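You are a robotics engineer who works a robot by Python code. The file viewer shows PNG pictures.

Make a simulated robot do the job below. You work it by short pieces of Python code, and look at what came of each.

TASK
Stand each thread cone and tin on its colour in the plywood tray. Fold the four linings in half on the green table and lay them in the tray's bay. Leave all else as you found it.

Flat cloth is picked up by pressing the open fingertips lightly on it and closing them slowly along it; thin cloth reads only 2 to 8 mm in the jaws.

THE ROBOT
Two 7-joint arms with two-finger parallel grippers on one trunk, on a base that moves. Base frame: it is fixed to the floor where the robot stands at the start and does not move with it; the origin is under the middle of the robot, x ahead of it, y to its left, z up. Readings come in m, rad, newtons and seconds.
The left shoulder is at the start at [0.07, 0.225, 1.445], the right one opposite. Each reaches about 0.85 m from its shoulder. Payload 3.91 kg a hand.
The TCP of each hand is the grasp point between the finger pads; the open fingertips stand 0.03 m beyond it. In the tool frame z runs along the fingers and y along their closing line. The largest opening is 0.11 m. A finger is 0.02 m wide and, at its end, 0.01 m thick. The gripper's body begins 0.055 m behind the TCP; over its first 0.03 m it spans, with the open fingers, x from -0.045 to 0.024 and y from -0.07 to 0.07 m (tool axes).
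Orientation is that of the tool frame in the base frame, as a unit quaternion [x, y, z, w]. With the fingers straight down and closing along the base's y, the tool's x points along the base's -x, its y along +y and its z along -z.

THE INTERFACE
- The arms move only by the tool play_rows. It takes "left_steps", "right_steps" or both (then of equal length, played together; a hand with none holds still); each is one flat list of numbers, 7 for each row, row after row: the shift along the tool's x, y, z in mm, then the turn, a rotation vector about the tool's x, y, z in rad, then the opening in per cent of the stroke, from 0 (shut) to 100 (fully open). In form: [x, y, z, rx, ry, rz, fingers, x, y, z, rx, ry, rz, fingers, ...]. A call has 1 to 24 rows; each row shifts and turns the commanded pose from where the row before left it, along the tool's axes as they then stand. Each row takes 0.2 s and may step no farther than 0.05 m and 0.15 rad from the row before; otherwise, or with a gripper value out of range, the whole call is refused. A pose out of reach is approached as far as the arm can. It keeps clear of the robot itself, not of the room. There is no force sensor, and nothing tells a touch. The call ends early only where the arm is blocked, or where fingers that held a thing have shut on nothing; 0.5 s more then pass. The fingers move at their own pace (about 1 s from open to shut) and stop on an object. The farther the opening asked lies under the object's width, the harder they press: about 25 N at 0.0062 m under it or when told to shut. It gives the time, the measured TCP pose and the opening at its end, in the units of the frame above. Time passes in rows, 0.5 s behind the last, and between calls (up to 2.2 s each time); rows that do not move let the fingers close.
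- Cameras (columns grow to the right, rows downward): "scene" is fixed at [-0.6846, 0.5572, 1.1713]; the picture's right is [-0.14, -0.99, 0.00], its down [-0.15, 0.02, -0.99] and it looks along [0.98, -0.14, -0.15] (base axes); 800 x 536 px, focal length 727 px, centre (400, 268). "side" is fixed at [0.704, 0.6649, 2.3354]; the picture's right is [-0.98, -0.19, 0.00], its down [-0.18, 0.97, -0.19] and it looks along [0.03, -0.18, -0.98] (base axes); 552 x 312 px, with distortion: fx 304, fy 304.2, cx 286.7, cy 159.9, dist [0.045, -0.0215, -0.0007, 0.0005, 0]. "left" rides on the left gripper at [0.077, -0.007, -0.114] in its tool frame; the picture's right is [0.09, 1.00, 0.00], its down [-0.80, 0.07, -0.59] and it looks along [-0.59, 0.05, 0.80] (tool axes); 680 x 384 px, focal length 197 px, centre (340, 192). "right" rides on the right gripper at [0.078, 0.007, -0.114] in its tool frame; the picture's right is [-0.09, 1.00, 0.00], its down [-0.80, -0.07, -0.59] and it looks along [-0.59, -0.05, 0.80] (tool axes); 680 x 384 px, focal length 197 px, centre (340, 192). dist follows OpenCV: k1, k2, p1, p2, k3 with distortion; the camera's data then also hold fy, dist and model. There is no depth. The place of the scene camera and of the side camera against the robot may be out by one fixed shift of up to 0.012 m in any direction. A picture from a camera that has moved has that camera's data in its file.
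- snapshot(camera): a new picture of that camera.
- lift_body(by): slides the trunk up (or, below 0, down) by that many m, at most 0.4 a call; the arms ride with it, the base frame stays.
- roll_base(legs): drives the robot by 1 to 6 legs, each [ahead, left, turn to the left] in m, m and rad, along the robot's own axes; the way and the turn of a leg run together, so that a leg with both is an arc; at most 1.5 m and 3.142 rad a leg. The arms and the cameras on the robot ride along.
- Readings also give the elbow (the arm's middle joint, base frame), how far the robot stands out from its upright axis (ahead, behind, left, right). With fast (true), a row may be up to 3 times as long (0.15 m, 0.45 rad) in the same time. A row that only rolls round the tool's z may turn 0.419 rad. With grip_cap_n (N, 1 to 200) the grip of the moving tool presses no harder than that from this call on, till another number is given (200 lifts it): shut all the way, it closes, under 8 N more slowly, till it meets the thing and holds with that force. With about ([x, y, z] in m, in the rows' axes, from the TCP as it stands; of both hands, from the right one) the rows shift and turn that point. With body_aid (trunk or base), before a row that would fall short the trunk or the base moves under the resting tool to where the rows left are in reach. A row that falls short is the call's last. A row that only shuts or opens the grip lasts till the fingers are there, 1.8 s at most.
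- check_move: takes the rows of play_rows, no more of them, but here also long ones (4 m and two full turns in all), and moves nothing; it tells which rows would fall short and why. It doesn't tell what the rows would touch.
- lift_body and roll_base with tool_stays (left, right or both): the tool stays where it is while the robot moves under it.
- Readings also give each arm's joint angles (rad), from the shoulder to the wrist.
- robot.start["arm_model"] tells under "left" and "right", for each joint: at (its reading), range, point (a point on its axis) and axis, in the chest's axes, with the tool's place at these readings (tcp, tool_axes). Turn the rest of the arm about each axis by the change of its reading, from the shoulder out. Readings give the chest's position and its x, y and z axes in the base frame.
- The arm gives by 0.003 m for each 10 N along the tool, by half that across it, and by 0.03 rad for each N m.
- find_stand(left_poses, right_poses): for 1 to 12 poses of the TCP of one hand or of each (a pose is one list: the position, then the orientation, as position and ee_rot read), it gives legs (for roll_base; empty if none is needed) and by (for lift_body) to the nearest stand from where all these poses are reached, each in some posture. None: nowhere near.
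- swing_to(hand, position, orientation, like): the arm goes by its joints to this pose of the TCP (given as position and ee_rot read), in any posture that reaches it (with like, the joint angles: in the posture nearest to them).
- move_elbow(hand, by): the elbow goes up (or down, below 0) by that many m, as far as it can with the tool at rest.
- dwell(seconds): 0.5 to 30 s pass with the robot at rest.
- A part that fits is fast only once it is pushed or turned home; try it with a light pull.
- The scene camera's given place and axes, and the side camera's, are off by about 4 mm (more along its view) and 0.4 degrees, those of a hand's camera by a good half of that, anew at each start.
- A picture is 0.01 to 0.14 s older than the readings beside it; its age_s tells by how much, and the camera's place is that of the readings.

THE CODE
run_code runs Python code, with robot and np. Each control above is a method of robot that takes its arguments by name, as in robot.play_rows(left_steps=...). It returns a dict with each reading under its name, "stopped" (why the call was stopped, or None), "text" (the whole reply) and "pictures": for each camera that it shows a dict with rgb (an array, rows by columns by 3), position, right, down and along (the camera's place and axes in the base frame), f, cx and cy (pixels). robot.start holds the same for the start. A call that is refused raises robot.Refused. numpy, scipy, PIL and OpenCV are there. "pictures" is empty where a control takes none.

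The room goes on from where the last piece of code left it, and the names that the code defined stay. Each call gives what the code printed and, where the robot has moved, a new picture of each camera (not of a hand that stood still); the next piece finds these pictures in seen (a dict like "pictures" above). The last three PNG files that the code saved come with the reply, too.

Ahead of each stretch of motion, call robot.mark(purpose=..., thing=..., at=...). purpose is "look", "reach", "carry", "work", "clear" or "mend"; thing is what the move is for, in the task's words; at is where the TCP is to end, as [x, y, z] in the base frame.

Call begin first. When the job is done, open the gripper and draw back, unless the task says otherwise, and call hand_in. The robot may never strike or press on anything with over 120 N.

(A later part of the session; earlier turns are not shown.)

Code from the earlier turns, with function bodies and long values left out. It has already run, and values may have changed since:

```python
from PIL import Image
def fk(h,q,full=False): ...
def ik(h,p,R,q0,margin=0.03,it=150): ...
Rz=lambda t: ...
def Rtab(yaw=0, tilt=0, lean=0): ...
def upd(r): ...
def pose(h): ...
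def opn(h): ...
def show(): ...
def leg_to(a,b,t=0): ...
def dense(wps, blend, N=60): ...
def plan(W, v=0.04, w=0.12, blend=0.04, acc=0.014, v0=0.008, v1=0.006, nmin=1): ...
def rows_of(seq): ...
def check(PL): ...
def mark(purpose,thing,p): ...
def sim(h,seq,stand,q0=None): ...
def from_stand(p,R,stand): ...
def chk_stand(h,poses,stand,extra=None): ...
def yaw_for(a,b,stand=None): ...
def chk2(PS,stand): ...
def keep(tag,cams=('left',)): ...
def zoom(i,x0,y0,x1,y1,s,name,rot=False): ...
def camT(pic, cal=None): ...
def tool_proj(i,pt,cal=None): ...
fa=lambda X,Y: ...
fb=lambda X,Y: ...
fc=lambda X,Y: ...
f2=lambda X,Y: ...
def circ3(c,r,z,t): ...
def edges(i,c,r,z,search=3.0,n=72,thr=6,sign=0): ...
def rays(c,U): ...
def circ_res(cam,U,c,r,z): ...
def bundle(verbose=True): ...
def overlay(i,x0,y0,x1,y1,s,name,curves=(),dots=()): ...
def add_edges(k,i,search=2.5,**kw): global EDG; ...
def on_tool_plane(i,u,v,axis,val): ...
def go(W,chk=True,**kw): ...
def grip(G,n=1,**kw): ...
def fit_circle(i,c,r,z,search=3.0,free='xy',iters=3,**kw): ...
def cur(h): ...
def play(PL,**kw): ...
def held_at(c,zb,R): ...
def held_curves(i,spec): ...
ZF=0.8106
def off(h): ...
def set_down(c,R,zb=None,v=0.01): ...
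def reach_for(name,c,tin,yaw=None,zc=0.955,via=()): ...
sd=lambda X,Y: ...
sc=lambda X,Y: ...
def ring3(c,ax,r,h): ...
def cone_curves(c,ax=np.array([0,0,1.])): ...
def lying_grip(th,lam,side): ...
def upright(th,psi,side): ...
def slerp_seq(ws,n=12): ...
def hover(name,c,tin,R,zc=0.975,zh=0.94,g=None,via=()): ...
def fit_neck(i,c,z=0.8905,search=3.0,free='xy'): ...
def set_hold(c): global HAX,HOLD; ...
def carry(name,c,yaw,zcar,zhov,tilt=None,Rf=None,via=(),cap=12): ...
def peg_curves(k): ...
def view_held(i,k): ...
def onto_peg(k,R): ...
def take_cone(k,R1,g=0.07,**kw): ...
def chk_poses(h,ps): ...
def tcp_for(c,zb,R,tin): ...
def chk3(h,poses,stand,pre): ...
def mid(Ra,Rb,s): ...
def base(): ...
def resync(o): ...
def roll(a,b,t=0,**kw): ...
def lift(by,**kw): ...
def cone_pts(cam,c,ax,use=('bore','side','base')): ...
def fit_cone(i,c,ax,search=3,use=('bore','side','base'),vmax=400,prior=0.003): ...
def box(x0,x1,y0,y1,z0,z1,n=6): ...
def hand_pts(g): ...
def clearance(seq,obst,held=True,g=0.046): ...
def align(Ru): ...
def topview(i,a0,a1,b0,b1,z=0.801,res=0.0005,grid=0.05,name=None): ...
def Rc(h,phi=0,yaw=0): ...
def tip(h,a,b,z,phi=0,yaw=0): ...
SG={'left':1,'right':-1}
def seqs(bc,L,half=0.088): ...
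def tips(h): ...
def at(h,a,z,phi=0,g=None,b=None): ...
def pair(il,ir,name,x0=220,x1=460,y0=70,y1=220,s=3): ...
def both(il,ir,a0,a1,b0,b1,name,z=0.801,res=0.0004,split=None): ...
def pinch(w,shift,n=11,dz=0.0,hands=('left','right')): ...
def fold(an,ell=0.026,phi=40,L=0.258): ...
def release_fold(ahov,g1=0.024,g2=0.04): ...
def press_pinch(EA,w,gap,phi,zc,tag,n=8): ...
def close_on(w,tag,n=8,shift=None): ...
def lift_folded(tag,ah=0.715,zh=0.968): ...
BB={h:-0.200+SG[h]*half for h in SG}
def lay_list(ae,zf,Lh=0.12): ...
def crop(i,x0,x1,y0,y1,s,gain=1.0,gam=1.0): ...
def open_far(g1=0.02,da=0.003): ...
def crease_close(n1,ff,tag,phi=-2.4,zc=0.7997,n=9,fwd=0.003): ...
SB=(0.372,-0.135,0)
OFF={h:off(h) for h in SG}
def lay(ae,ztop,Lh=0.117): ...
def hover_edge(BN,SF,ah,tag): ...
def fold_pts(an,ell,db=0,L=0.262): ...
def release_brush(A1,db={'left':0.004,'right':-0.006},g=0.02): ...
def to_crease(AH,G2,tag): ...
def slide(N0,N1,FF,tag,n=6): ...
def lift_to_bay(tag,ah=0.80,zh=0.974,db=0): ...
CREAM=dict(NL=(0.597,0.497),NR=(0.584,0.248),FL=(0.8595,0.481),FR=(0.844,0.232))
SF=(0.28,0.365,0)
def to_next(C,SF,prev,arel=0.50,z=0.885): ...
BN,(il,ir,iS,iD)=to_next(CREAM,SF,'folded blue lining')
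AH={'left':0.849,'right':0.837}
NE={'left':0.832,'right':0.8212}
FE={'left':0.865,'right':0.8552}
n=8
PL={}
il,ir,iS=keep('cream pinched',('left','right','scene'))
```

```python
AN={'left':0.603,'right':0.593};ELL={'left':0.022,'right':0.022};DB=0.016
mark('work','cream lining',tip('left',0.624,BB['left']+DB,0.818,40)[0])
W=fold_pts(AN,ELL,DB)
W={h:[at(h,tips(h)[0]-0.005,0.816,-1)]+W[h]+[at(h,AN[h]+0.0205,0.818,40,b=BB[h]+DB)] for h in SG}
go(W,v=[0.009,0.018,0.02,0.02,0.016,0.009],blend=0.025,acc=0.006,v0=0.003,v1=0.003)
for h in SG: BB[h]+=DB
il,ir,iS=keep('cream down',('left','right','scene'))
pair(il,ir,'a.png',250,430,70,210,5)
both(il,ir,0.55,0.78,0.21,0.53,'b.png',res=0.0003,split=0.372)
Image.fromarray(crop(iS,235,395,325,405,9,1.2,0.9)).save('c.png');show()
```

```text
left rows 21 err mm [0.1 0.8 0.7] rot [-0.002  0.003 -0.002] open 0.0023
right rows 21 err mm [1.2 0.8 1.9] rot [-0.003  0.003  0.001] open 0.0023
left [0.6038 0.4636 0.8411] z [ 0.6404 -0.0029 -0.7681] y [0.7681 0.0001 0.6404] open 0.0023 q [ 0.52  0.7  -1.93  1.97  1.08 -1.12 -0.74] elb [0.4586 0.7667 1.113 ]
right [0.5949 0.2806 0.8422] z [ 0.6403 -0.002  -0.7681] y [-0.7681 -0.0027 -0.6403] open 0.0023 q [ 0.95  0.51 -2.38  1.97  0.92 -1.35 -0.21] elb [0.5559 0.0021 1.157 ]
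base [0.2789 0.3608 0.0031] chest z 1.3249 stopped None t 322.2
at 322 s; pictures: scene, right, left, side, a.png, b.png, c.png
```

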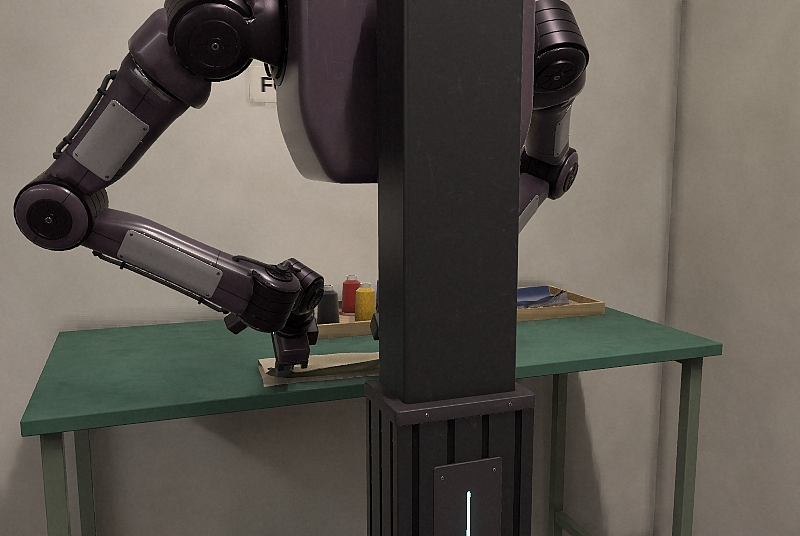

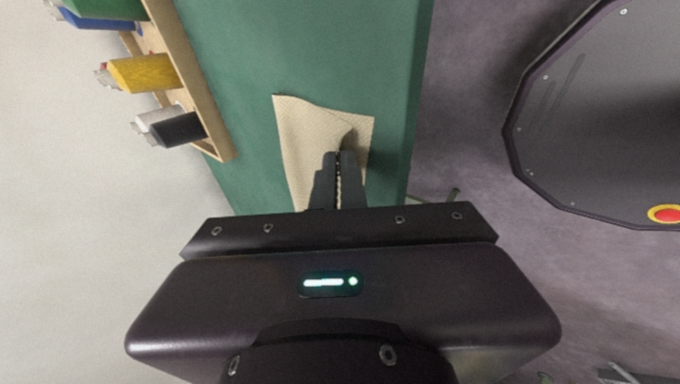

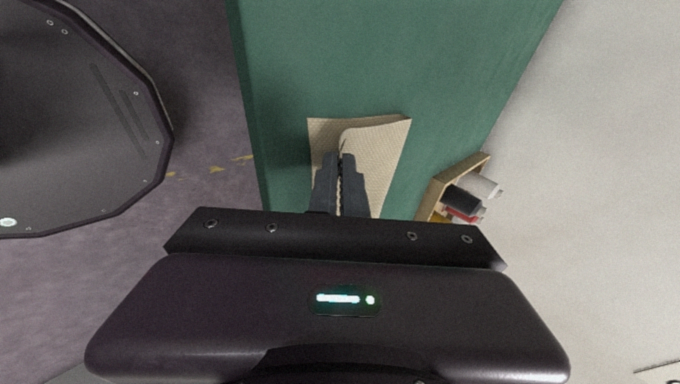

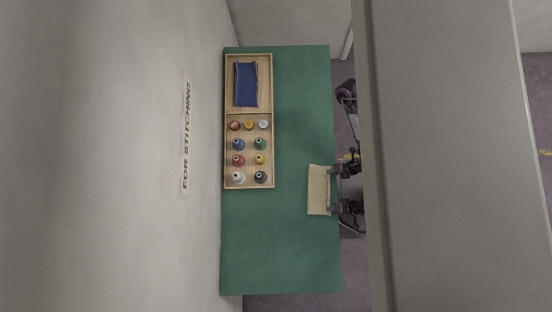

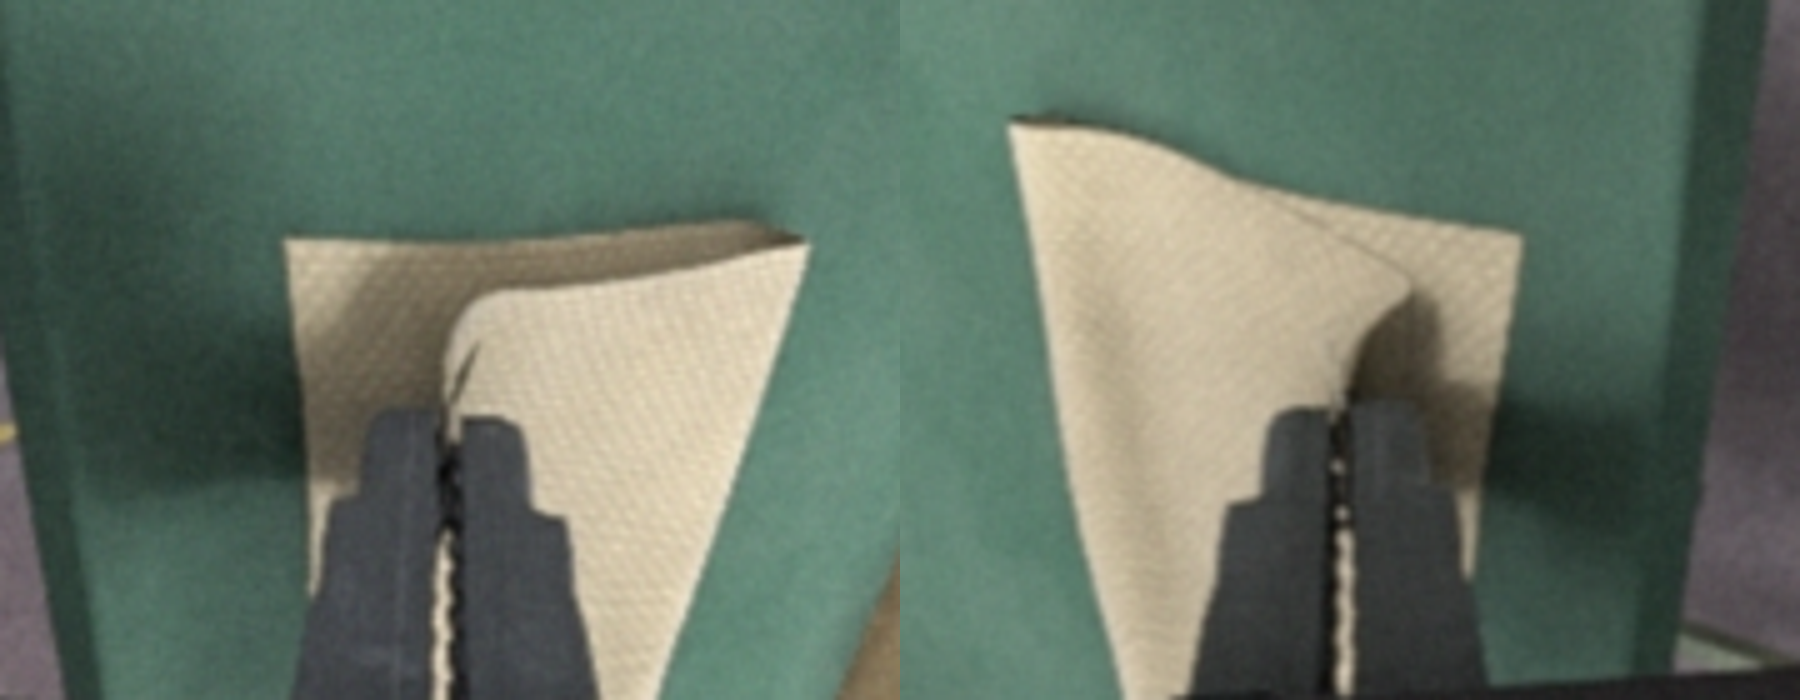

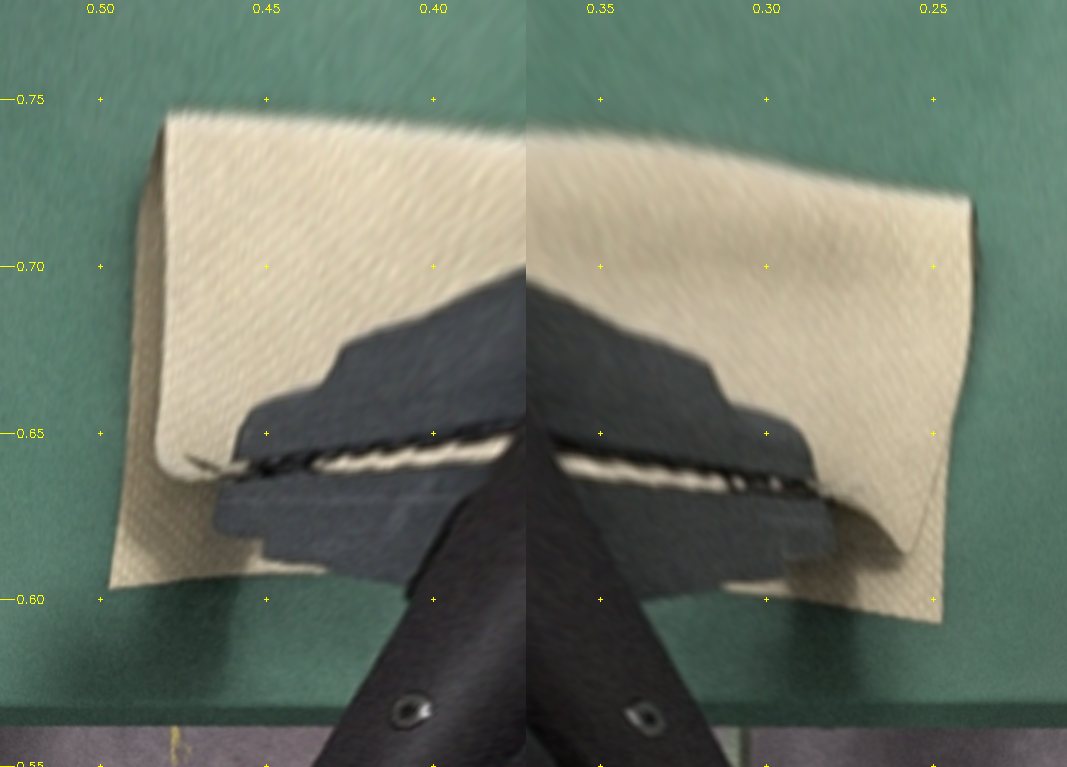

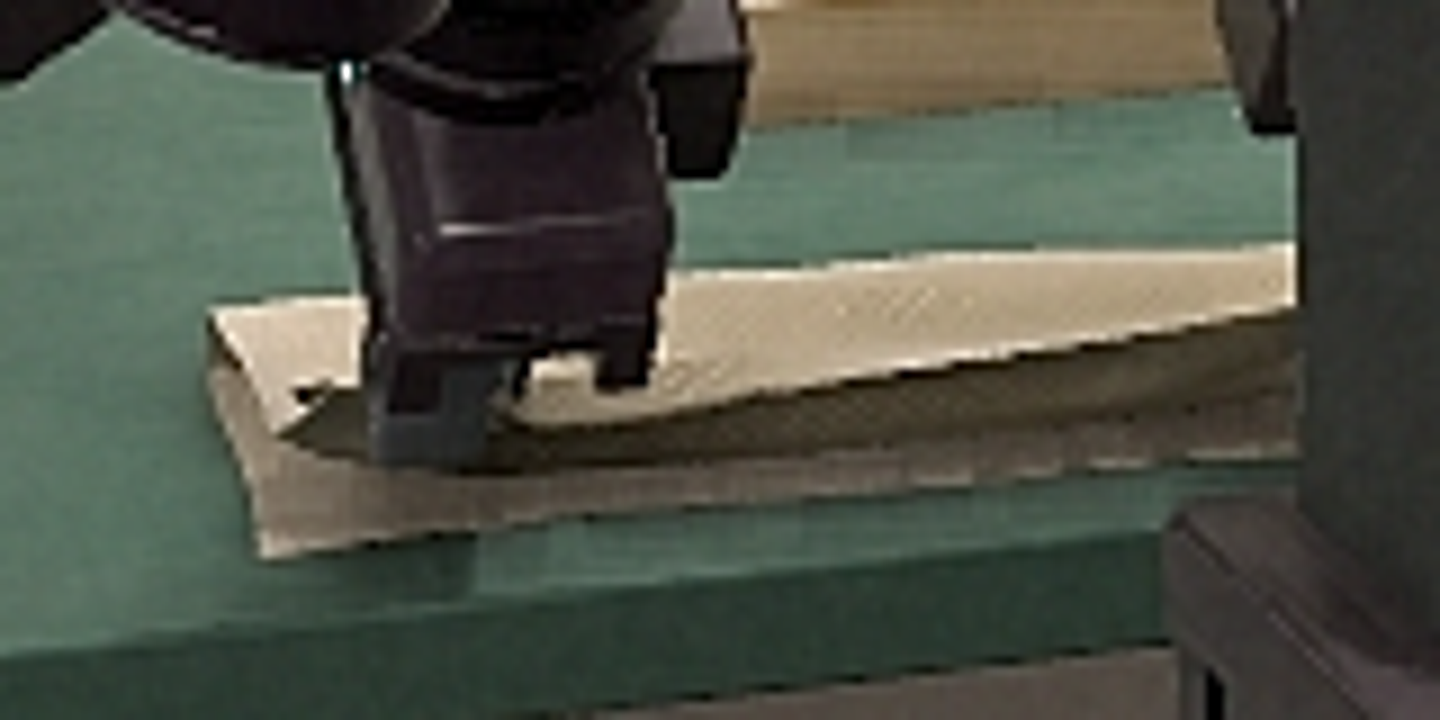

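```python
mark('work','cream lining',tip('left',0.594,BB['left'],0.816,28)[0])
release_brush({'left':0.594,'right':0.585},db={'left':0.003,'right':-0.003})
il,ir,iS=keep('cream brushed',('left','right','scene'))
pair(il,ir,'a.png',250,430,70,210,5)
both(il,ir,0.55,0.78,0.21,0.53,'b.png',res=0.0003,split=0.372)
Image.fromarray(crop(iS,235,395,325,405,9,1.2,0.9)).save('c.png');show()
```

```text
every row is in reach
left rows 9 err mm [0.1 2.1 0.9] rot [-0.004 -0.002  0.003] open 0.0201
right rows 9 err mm [0.5 1.  1. ] rot [-0.006  0.001 -0.002] open 0.0203
left [0.5794 0.4674 0.8423] z [ 0.4714 -0.0023 -0.8819] y [0.8819 0.0047 0.4714] open 0.0201 q [ 0.3   0.83 -1.56  2.09  0.53 -1.21 -0.51] elb [0.4092 0.7937 1.118 ]
right [0.5708 0.2783 0.8423] z [ 0.4685 -0.0058 -0.8834] y [-0.8834 -0.0011 -0.4685] open 0.0203 q [ 0.52  0.76 -1.79  2.08  0.45 -1.3  -0.27] elb [ 0.4583 -0.0567  1.123 ]
base [0.2784 0.361  0.0031] chest z 1.3249 stopped None t 324.9
at 325 s; pictures: scene, right, left, side, a.png, b.png, c.png
```

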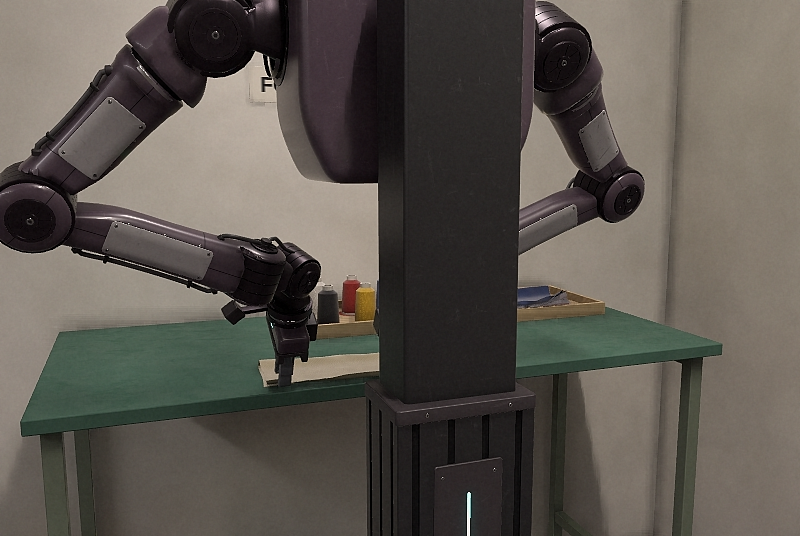

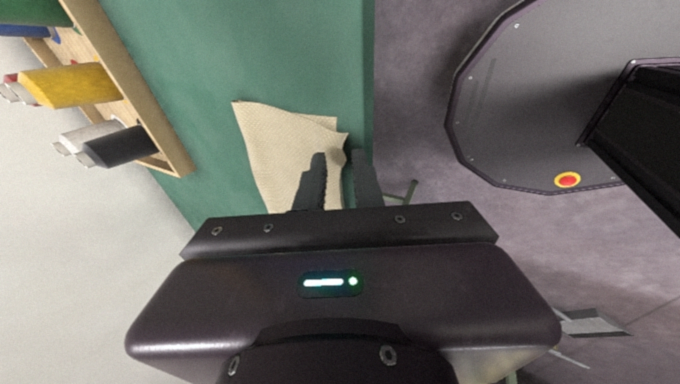

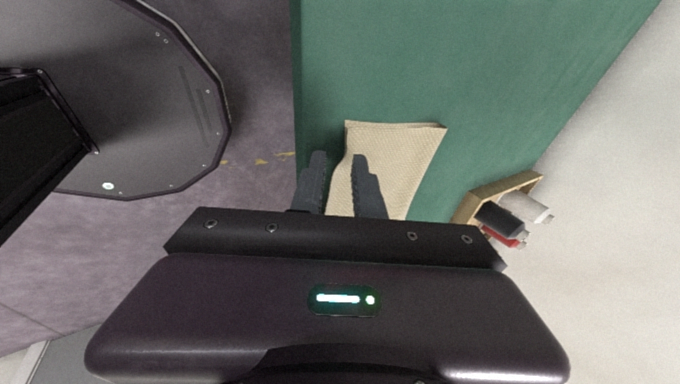

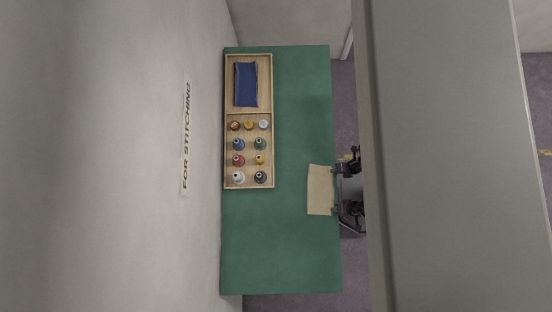

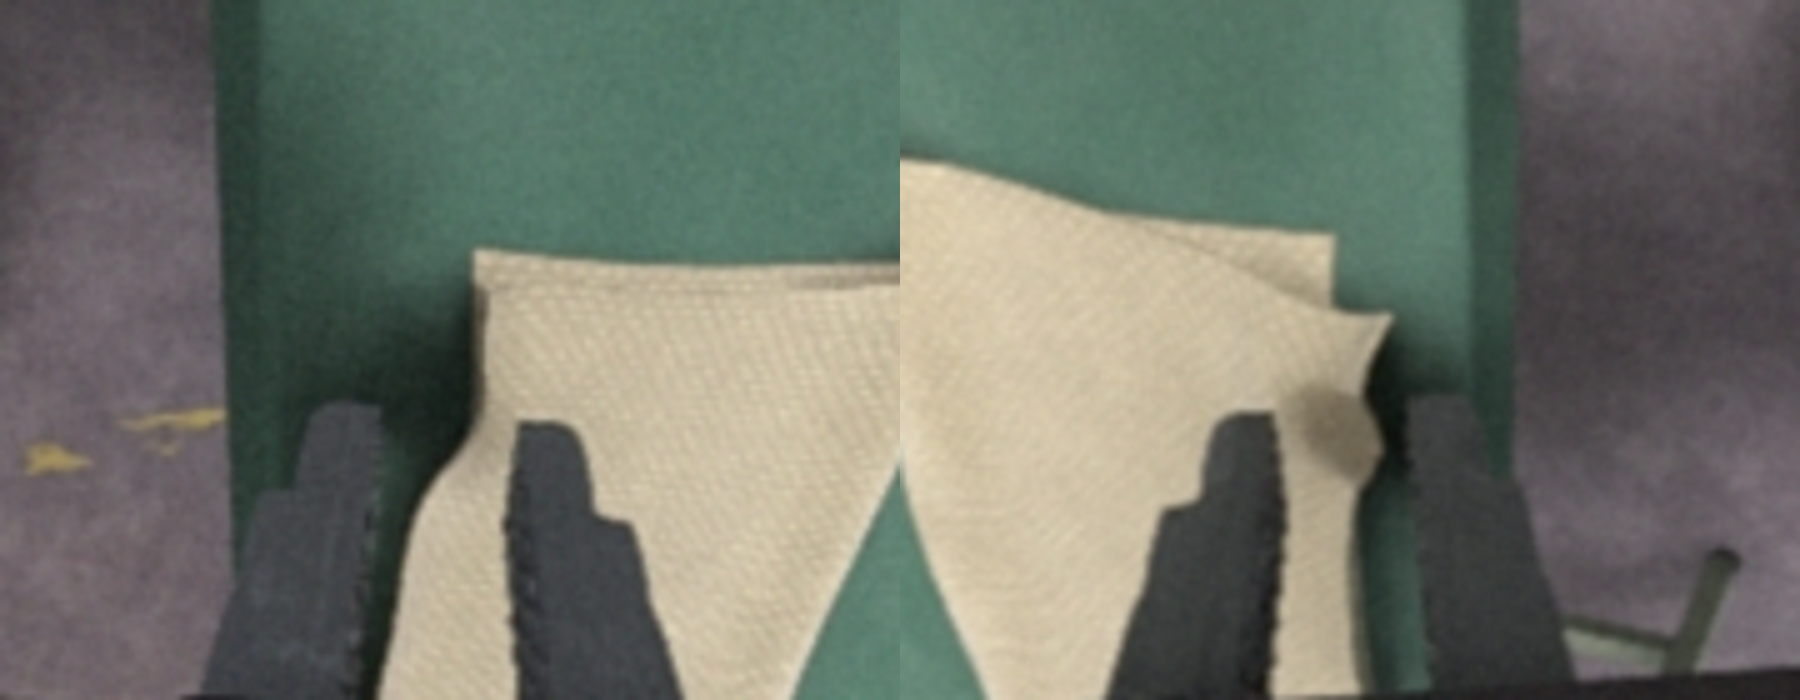

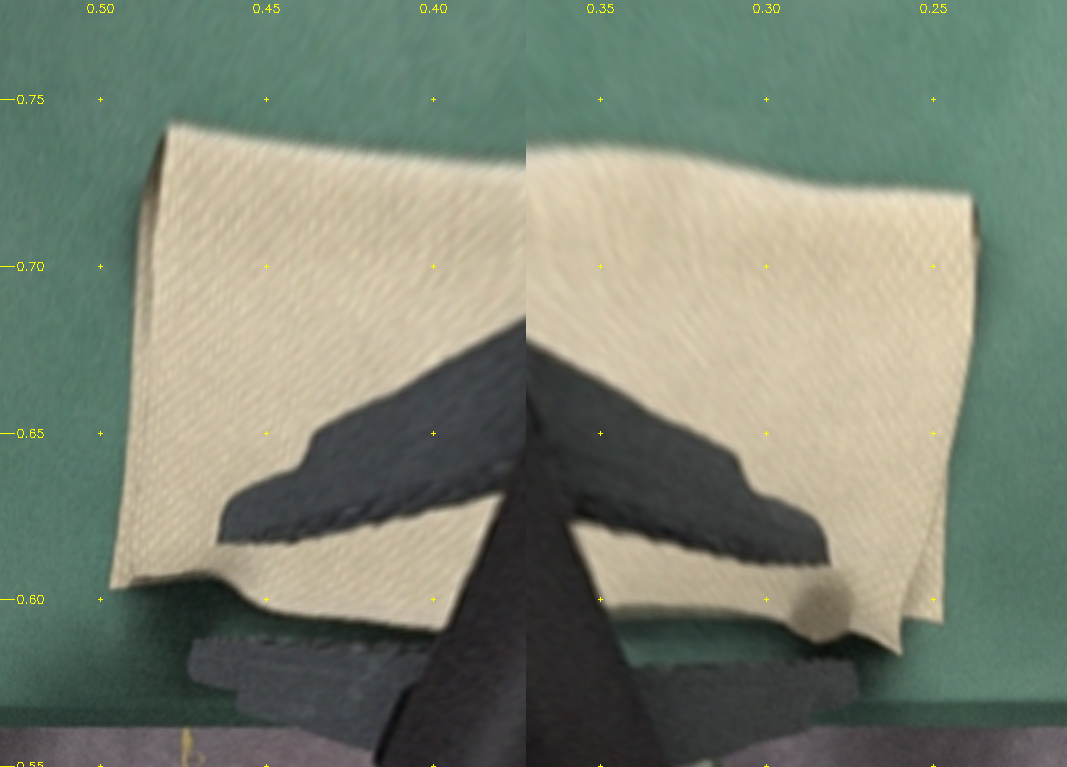

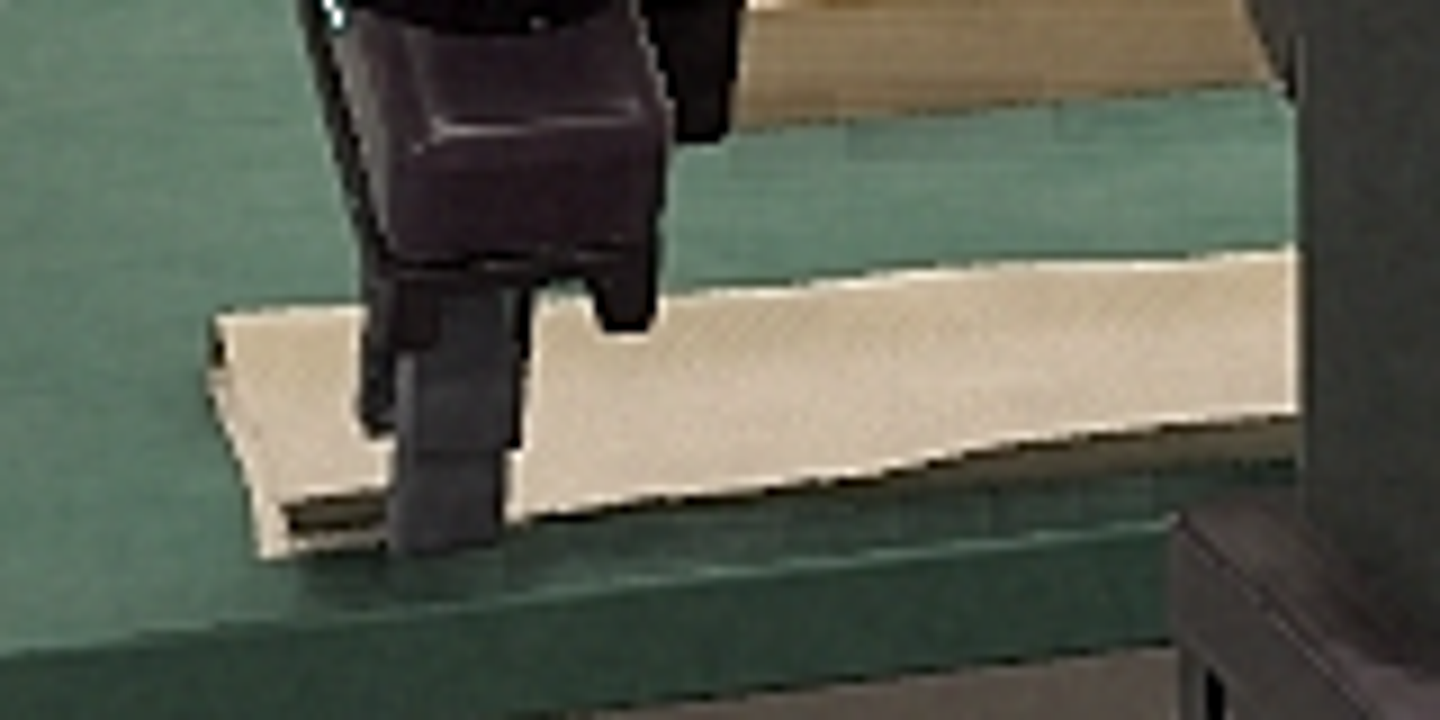

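```python
BB.update(left=0.455,right=0.273)
il,ir,iS=to_crease({'left':0.718,'right':0.704},{'left':0.040,'right':0.044},'folded cream lining')
both(il,ir,0.55,0.78,0.21,0.53,'b.png',res=0.0003,split=0.365)
Image.fromarray(crop(iS,235,395,325,405,9,1.2,0.9)).save('c.png')
```

```text
left rows 10 err mm [-0.4  1.3  1.1] rot [-0.003 -0.001 -0.002] open 0.0382
right rows 10 err mm [0.2 0.8 1.3] rot [ 0.002 -0.002  0.001] open 0.0443
left [0.7173 0.4551 0.8705] z [-0.0075 -0.0035 -1.    ] y [ 1.     -0.0022 -0.0075] open 0.0382 q [ 0.04 -0.04 -0.29  1.67 -0.16 -1.73 -1.12] elb [0.3758 0.5676 1.027 ]
right [0.7039 0.2736 0.8706] z [-0.0069  0.0022 -1.    ] y [-1.     -0.0006  0.0069] open 0.0443 q [ 0.   -0.02 -0.33  1.72 -0.11 -1.73 -1.13] elb [0.3666 0.1492 1.025 ]
base [0.2792 0.3607 0.0031] chest z 1.3249 stopped None t 327.3
at 327 s; pictures: scene, right, left, side, b.png, c.png
```

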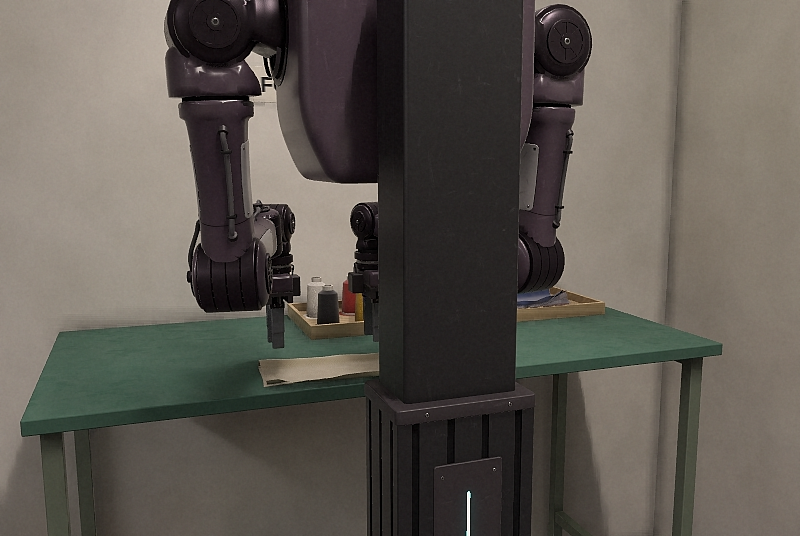

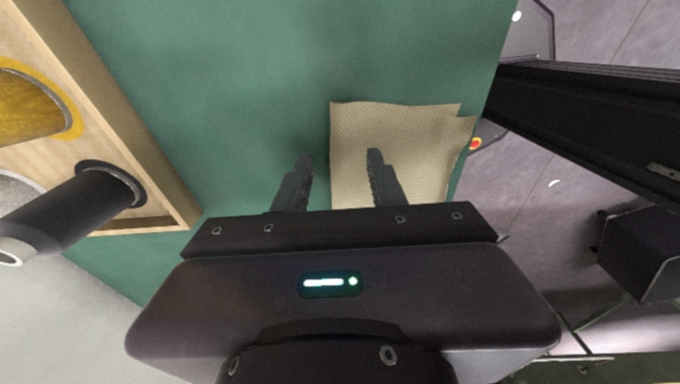

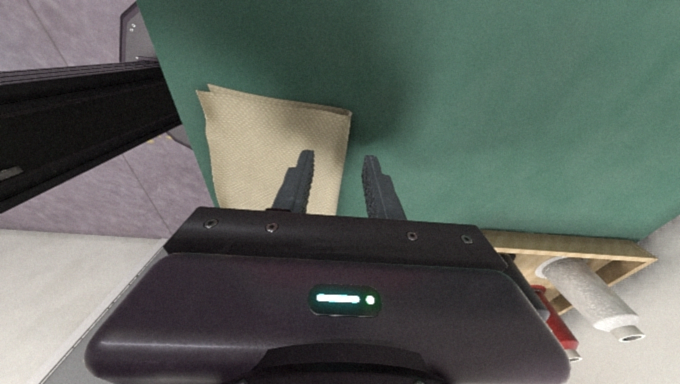

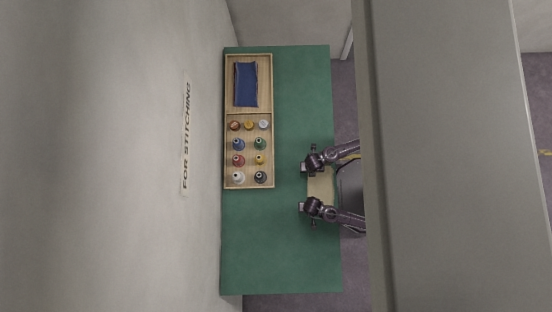

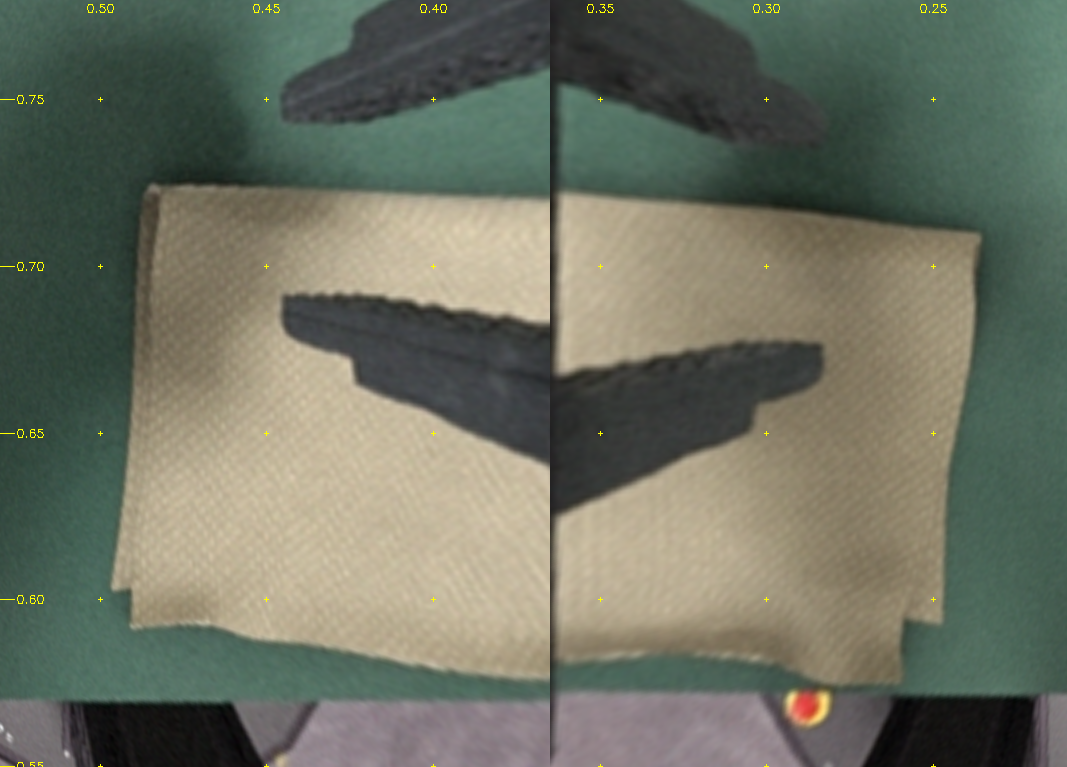

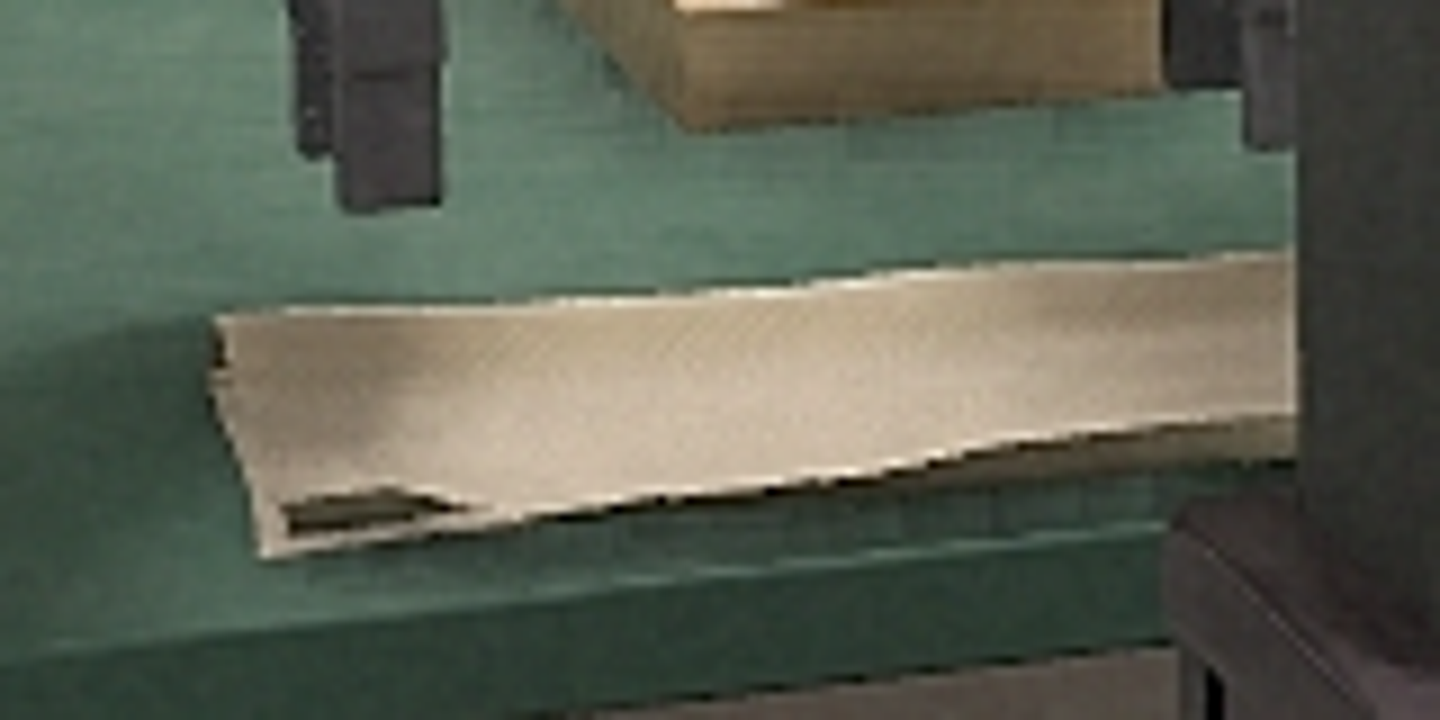

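```python
N0={'left':0.695,'right':0.683};N1={'left':0.699,'right':0.693};FF={'left':0.733,'right':0.724}
il,ir,iS=slide(N0,N1,FF,'folded cream lining',n=3)
both(il,ir,0.55,0.78,0.21,0.53,'c.png',res=0.0003,split=0.365)
mark('work','folded cream lining',tip('left',0.702,BB['left'],0.801,-2.4)[0])
il,ir,iS=crease_close(N1,{h:FF[h]+N1[h]-N0[h] for h in SG},'folded cream',n=9)
both(il,ir,0.55,0.78,0.21,0.53,'b.png',res=0.0003,split=0.365)
pair(il,ir,'a.png',280,400,90,190,6)
```

```text
left rows 10 err mm [-1.   1.9  2.4] rot [-0.003 -0.    -0.002] open 0.0388
right rows 10 err mm [-0.7  0.1  2.3] rot [0.002 0.004 0.003] open 0.0418
left slid [0.7174 0.4556 0.8017] [-0.6  0.7  1.3] 0.0388
right slid [0.7125 0.2723 0.8014] [-0.9 -0.7  1. ] 0.0418
left rows 12 err mm [2.1 0.7 4.5] rot [-0.006 -0.006  0.004] open 0.003
right rows 12 err mm [2.6 0.6 3.1] rot [ 0.002 -0.007 -0.002] open 0.0032
left pinched [0.7046 0.4543 0.8031] [ 2.5 -0.5  3.4] 0.003
right pinched [0.6986 0.2729 0.8015] [ 2.4 -0.2  1.8] 0.0032
at 332 s; pictures: scene, right, left, side, c.png, b.png, a.png
```

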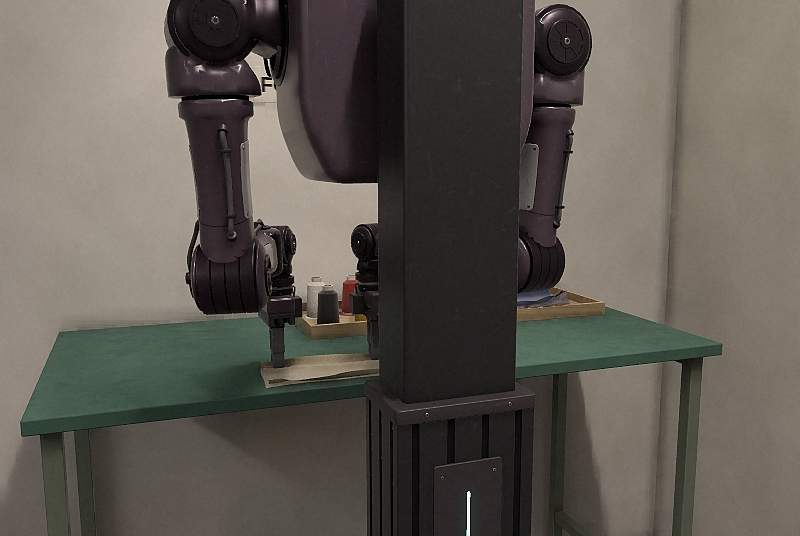

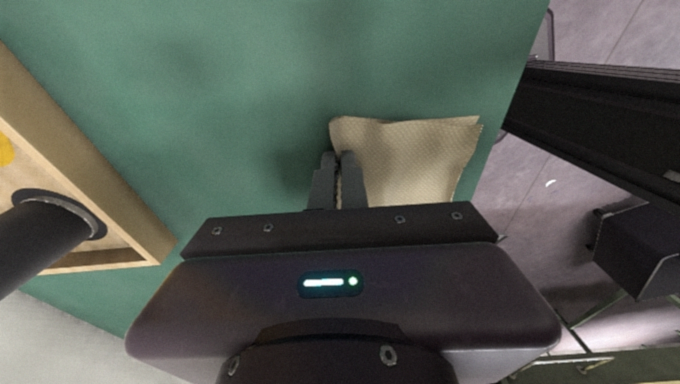

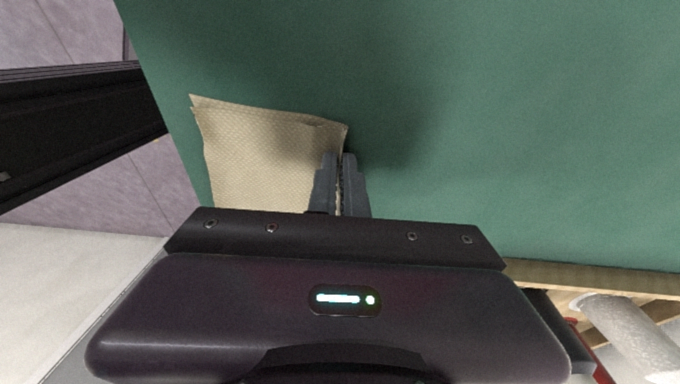

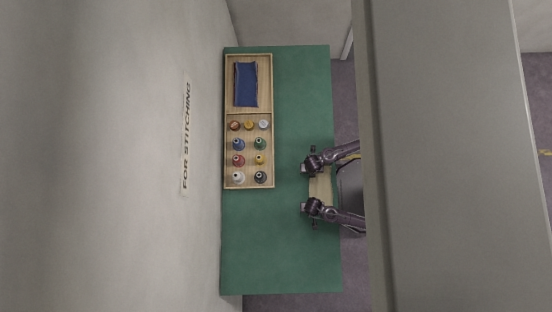

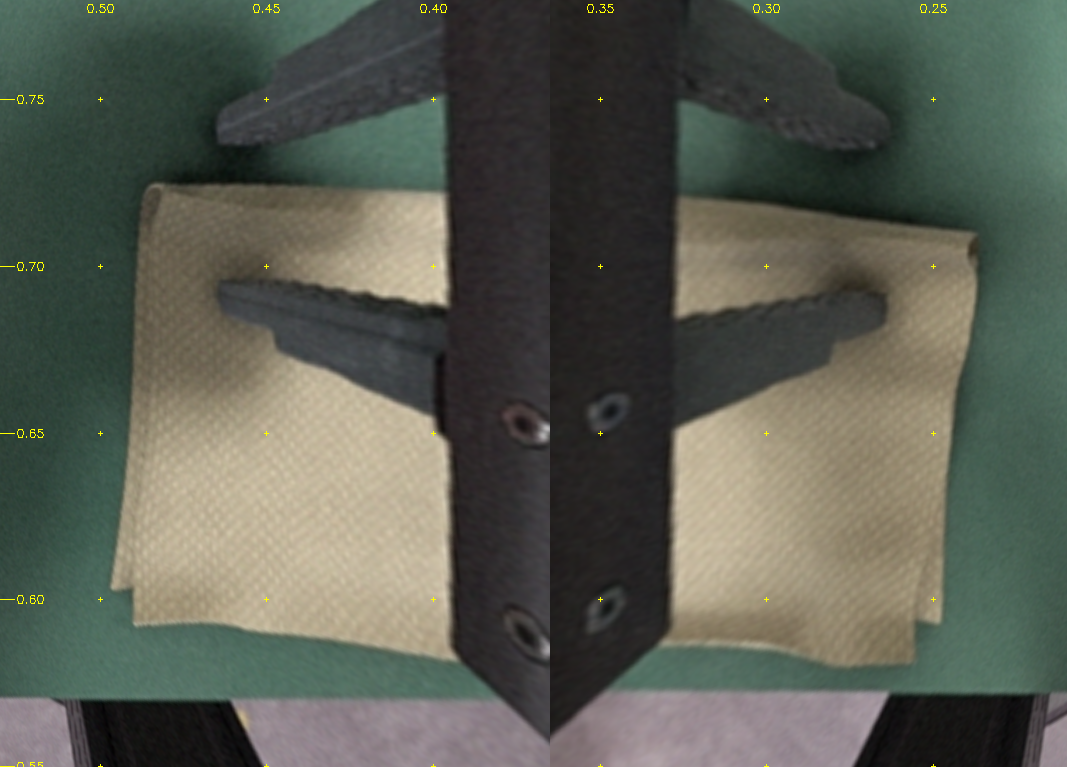

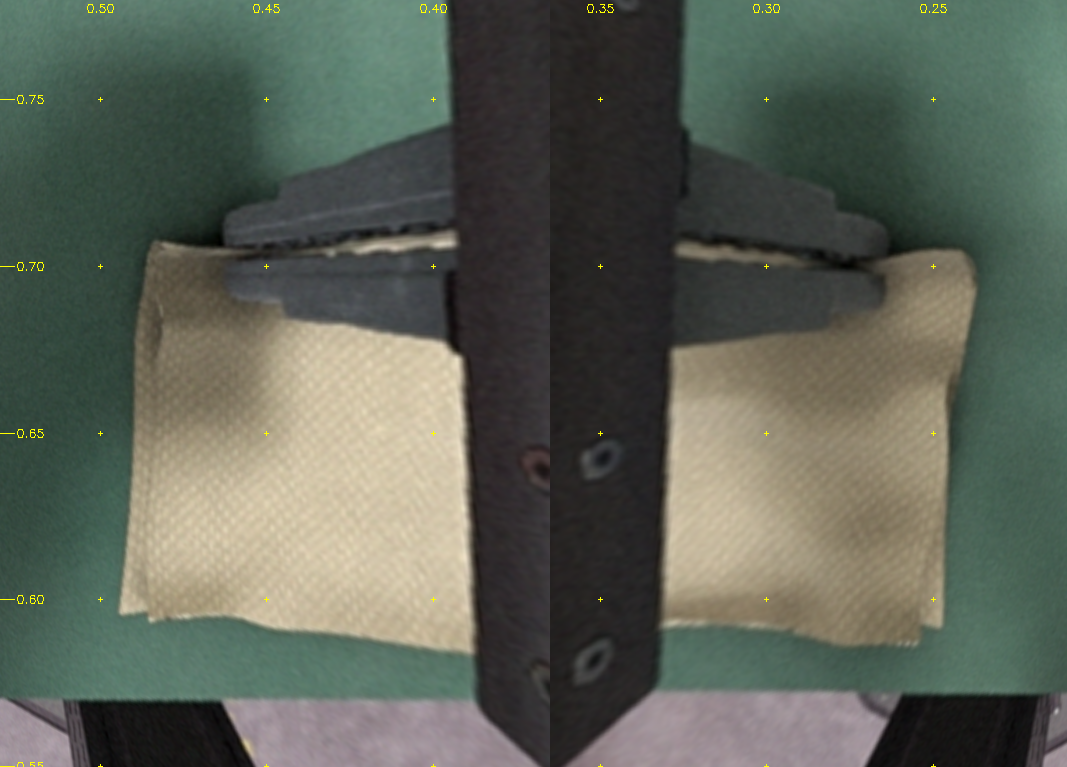

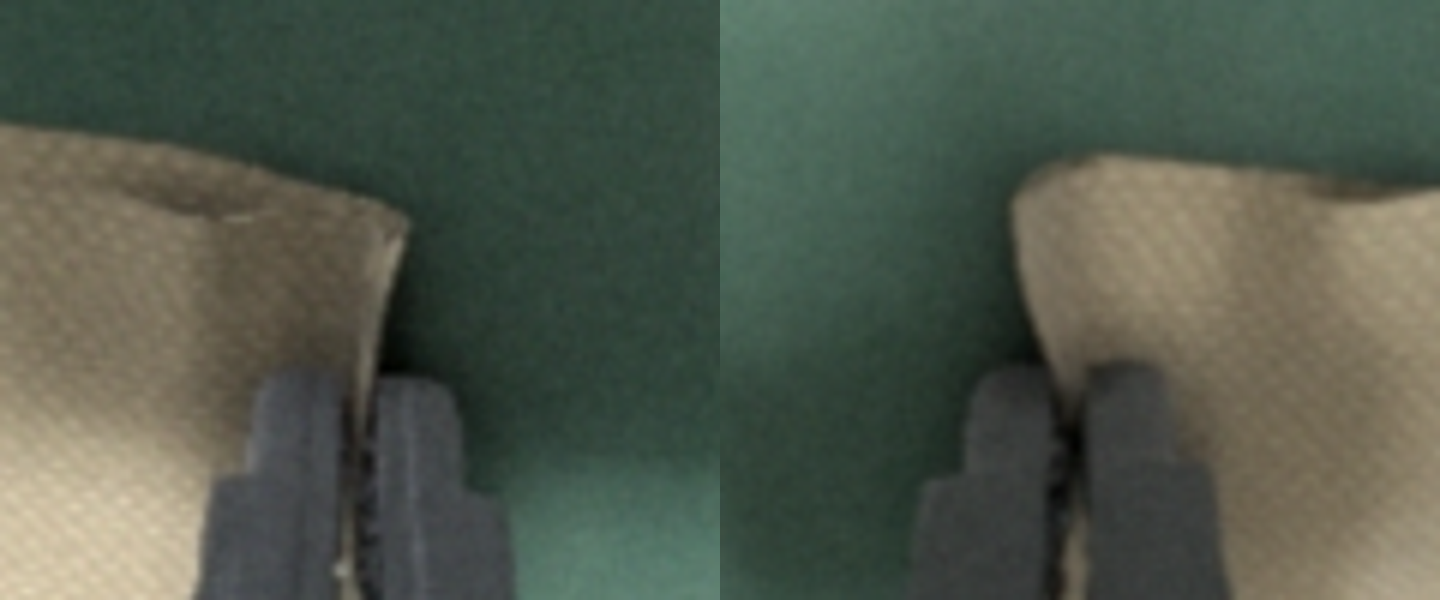

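```python
b0=base();dbh=(-0.20-SB[1])-((BB['left']+BB['right'])/2-b0[1]);print(dbh)
il,ir,iS,iD=lift_to_bay('folded cream lining',ah=0.80,zh=0.978,db=dbh)
assert min(opn('left'),opn('right'))>0.0012
pair(il,ir,'a.png',250,430,60,210,5)
Image.fromarray(crop(iS,240,400,220,380,6,1.2,0.9)).save('c.png')
```

```text
-0.06846260867279791
left rows 18 err mm [-0.6  1.8  1.3] rot [-0.002  0.001 -0.   ] open 0.0023
right rows 18 err mm [ 0.1 -0.   0.9] rot [-0.004  0.003  0.001] open 0.0025
left [0.7866 0.387  1.0052] z [ 0.4378 -0.0021 -0.8991] y [0.8991 0.0008 0.4378] open 0.0023 q [ 0.29  0.1  -0.61  1.84 -0.17 -1.65 -0.79] elb [0.446  0.6037 1.043 ]
right [0.7868 0.2037 1.0046] z [ 0.4361 -0.0031 -0.8999] y [-0.8999 -0.0023 -0.4361] open 0.0025 q [ 0.06  0.09 -0.22  2.01 -0.09 -1.61 -1.24] elb [0.3845 0.1136 1.029 ]
base [0.28   0.3603 0.0031] chest z 1.3258 stopped None t 336.4
at 337 s; pictures: scene, right, left, side, a.png, c.png
```

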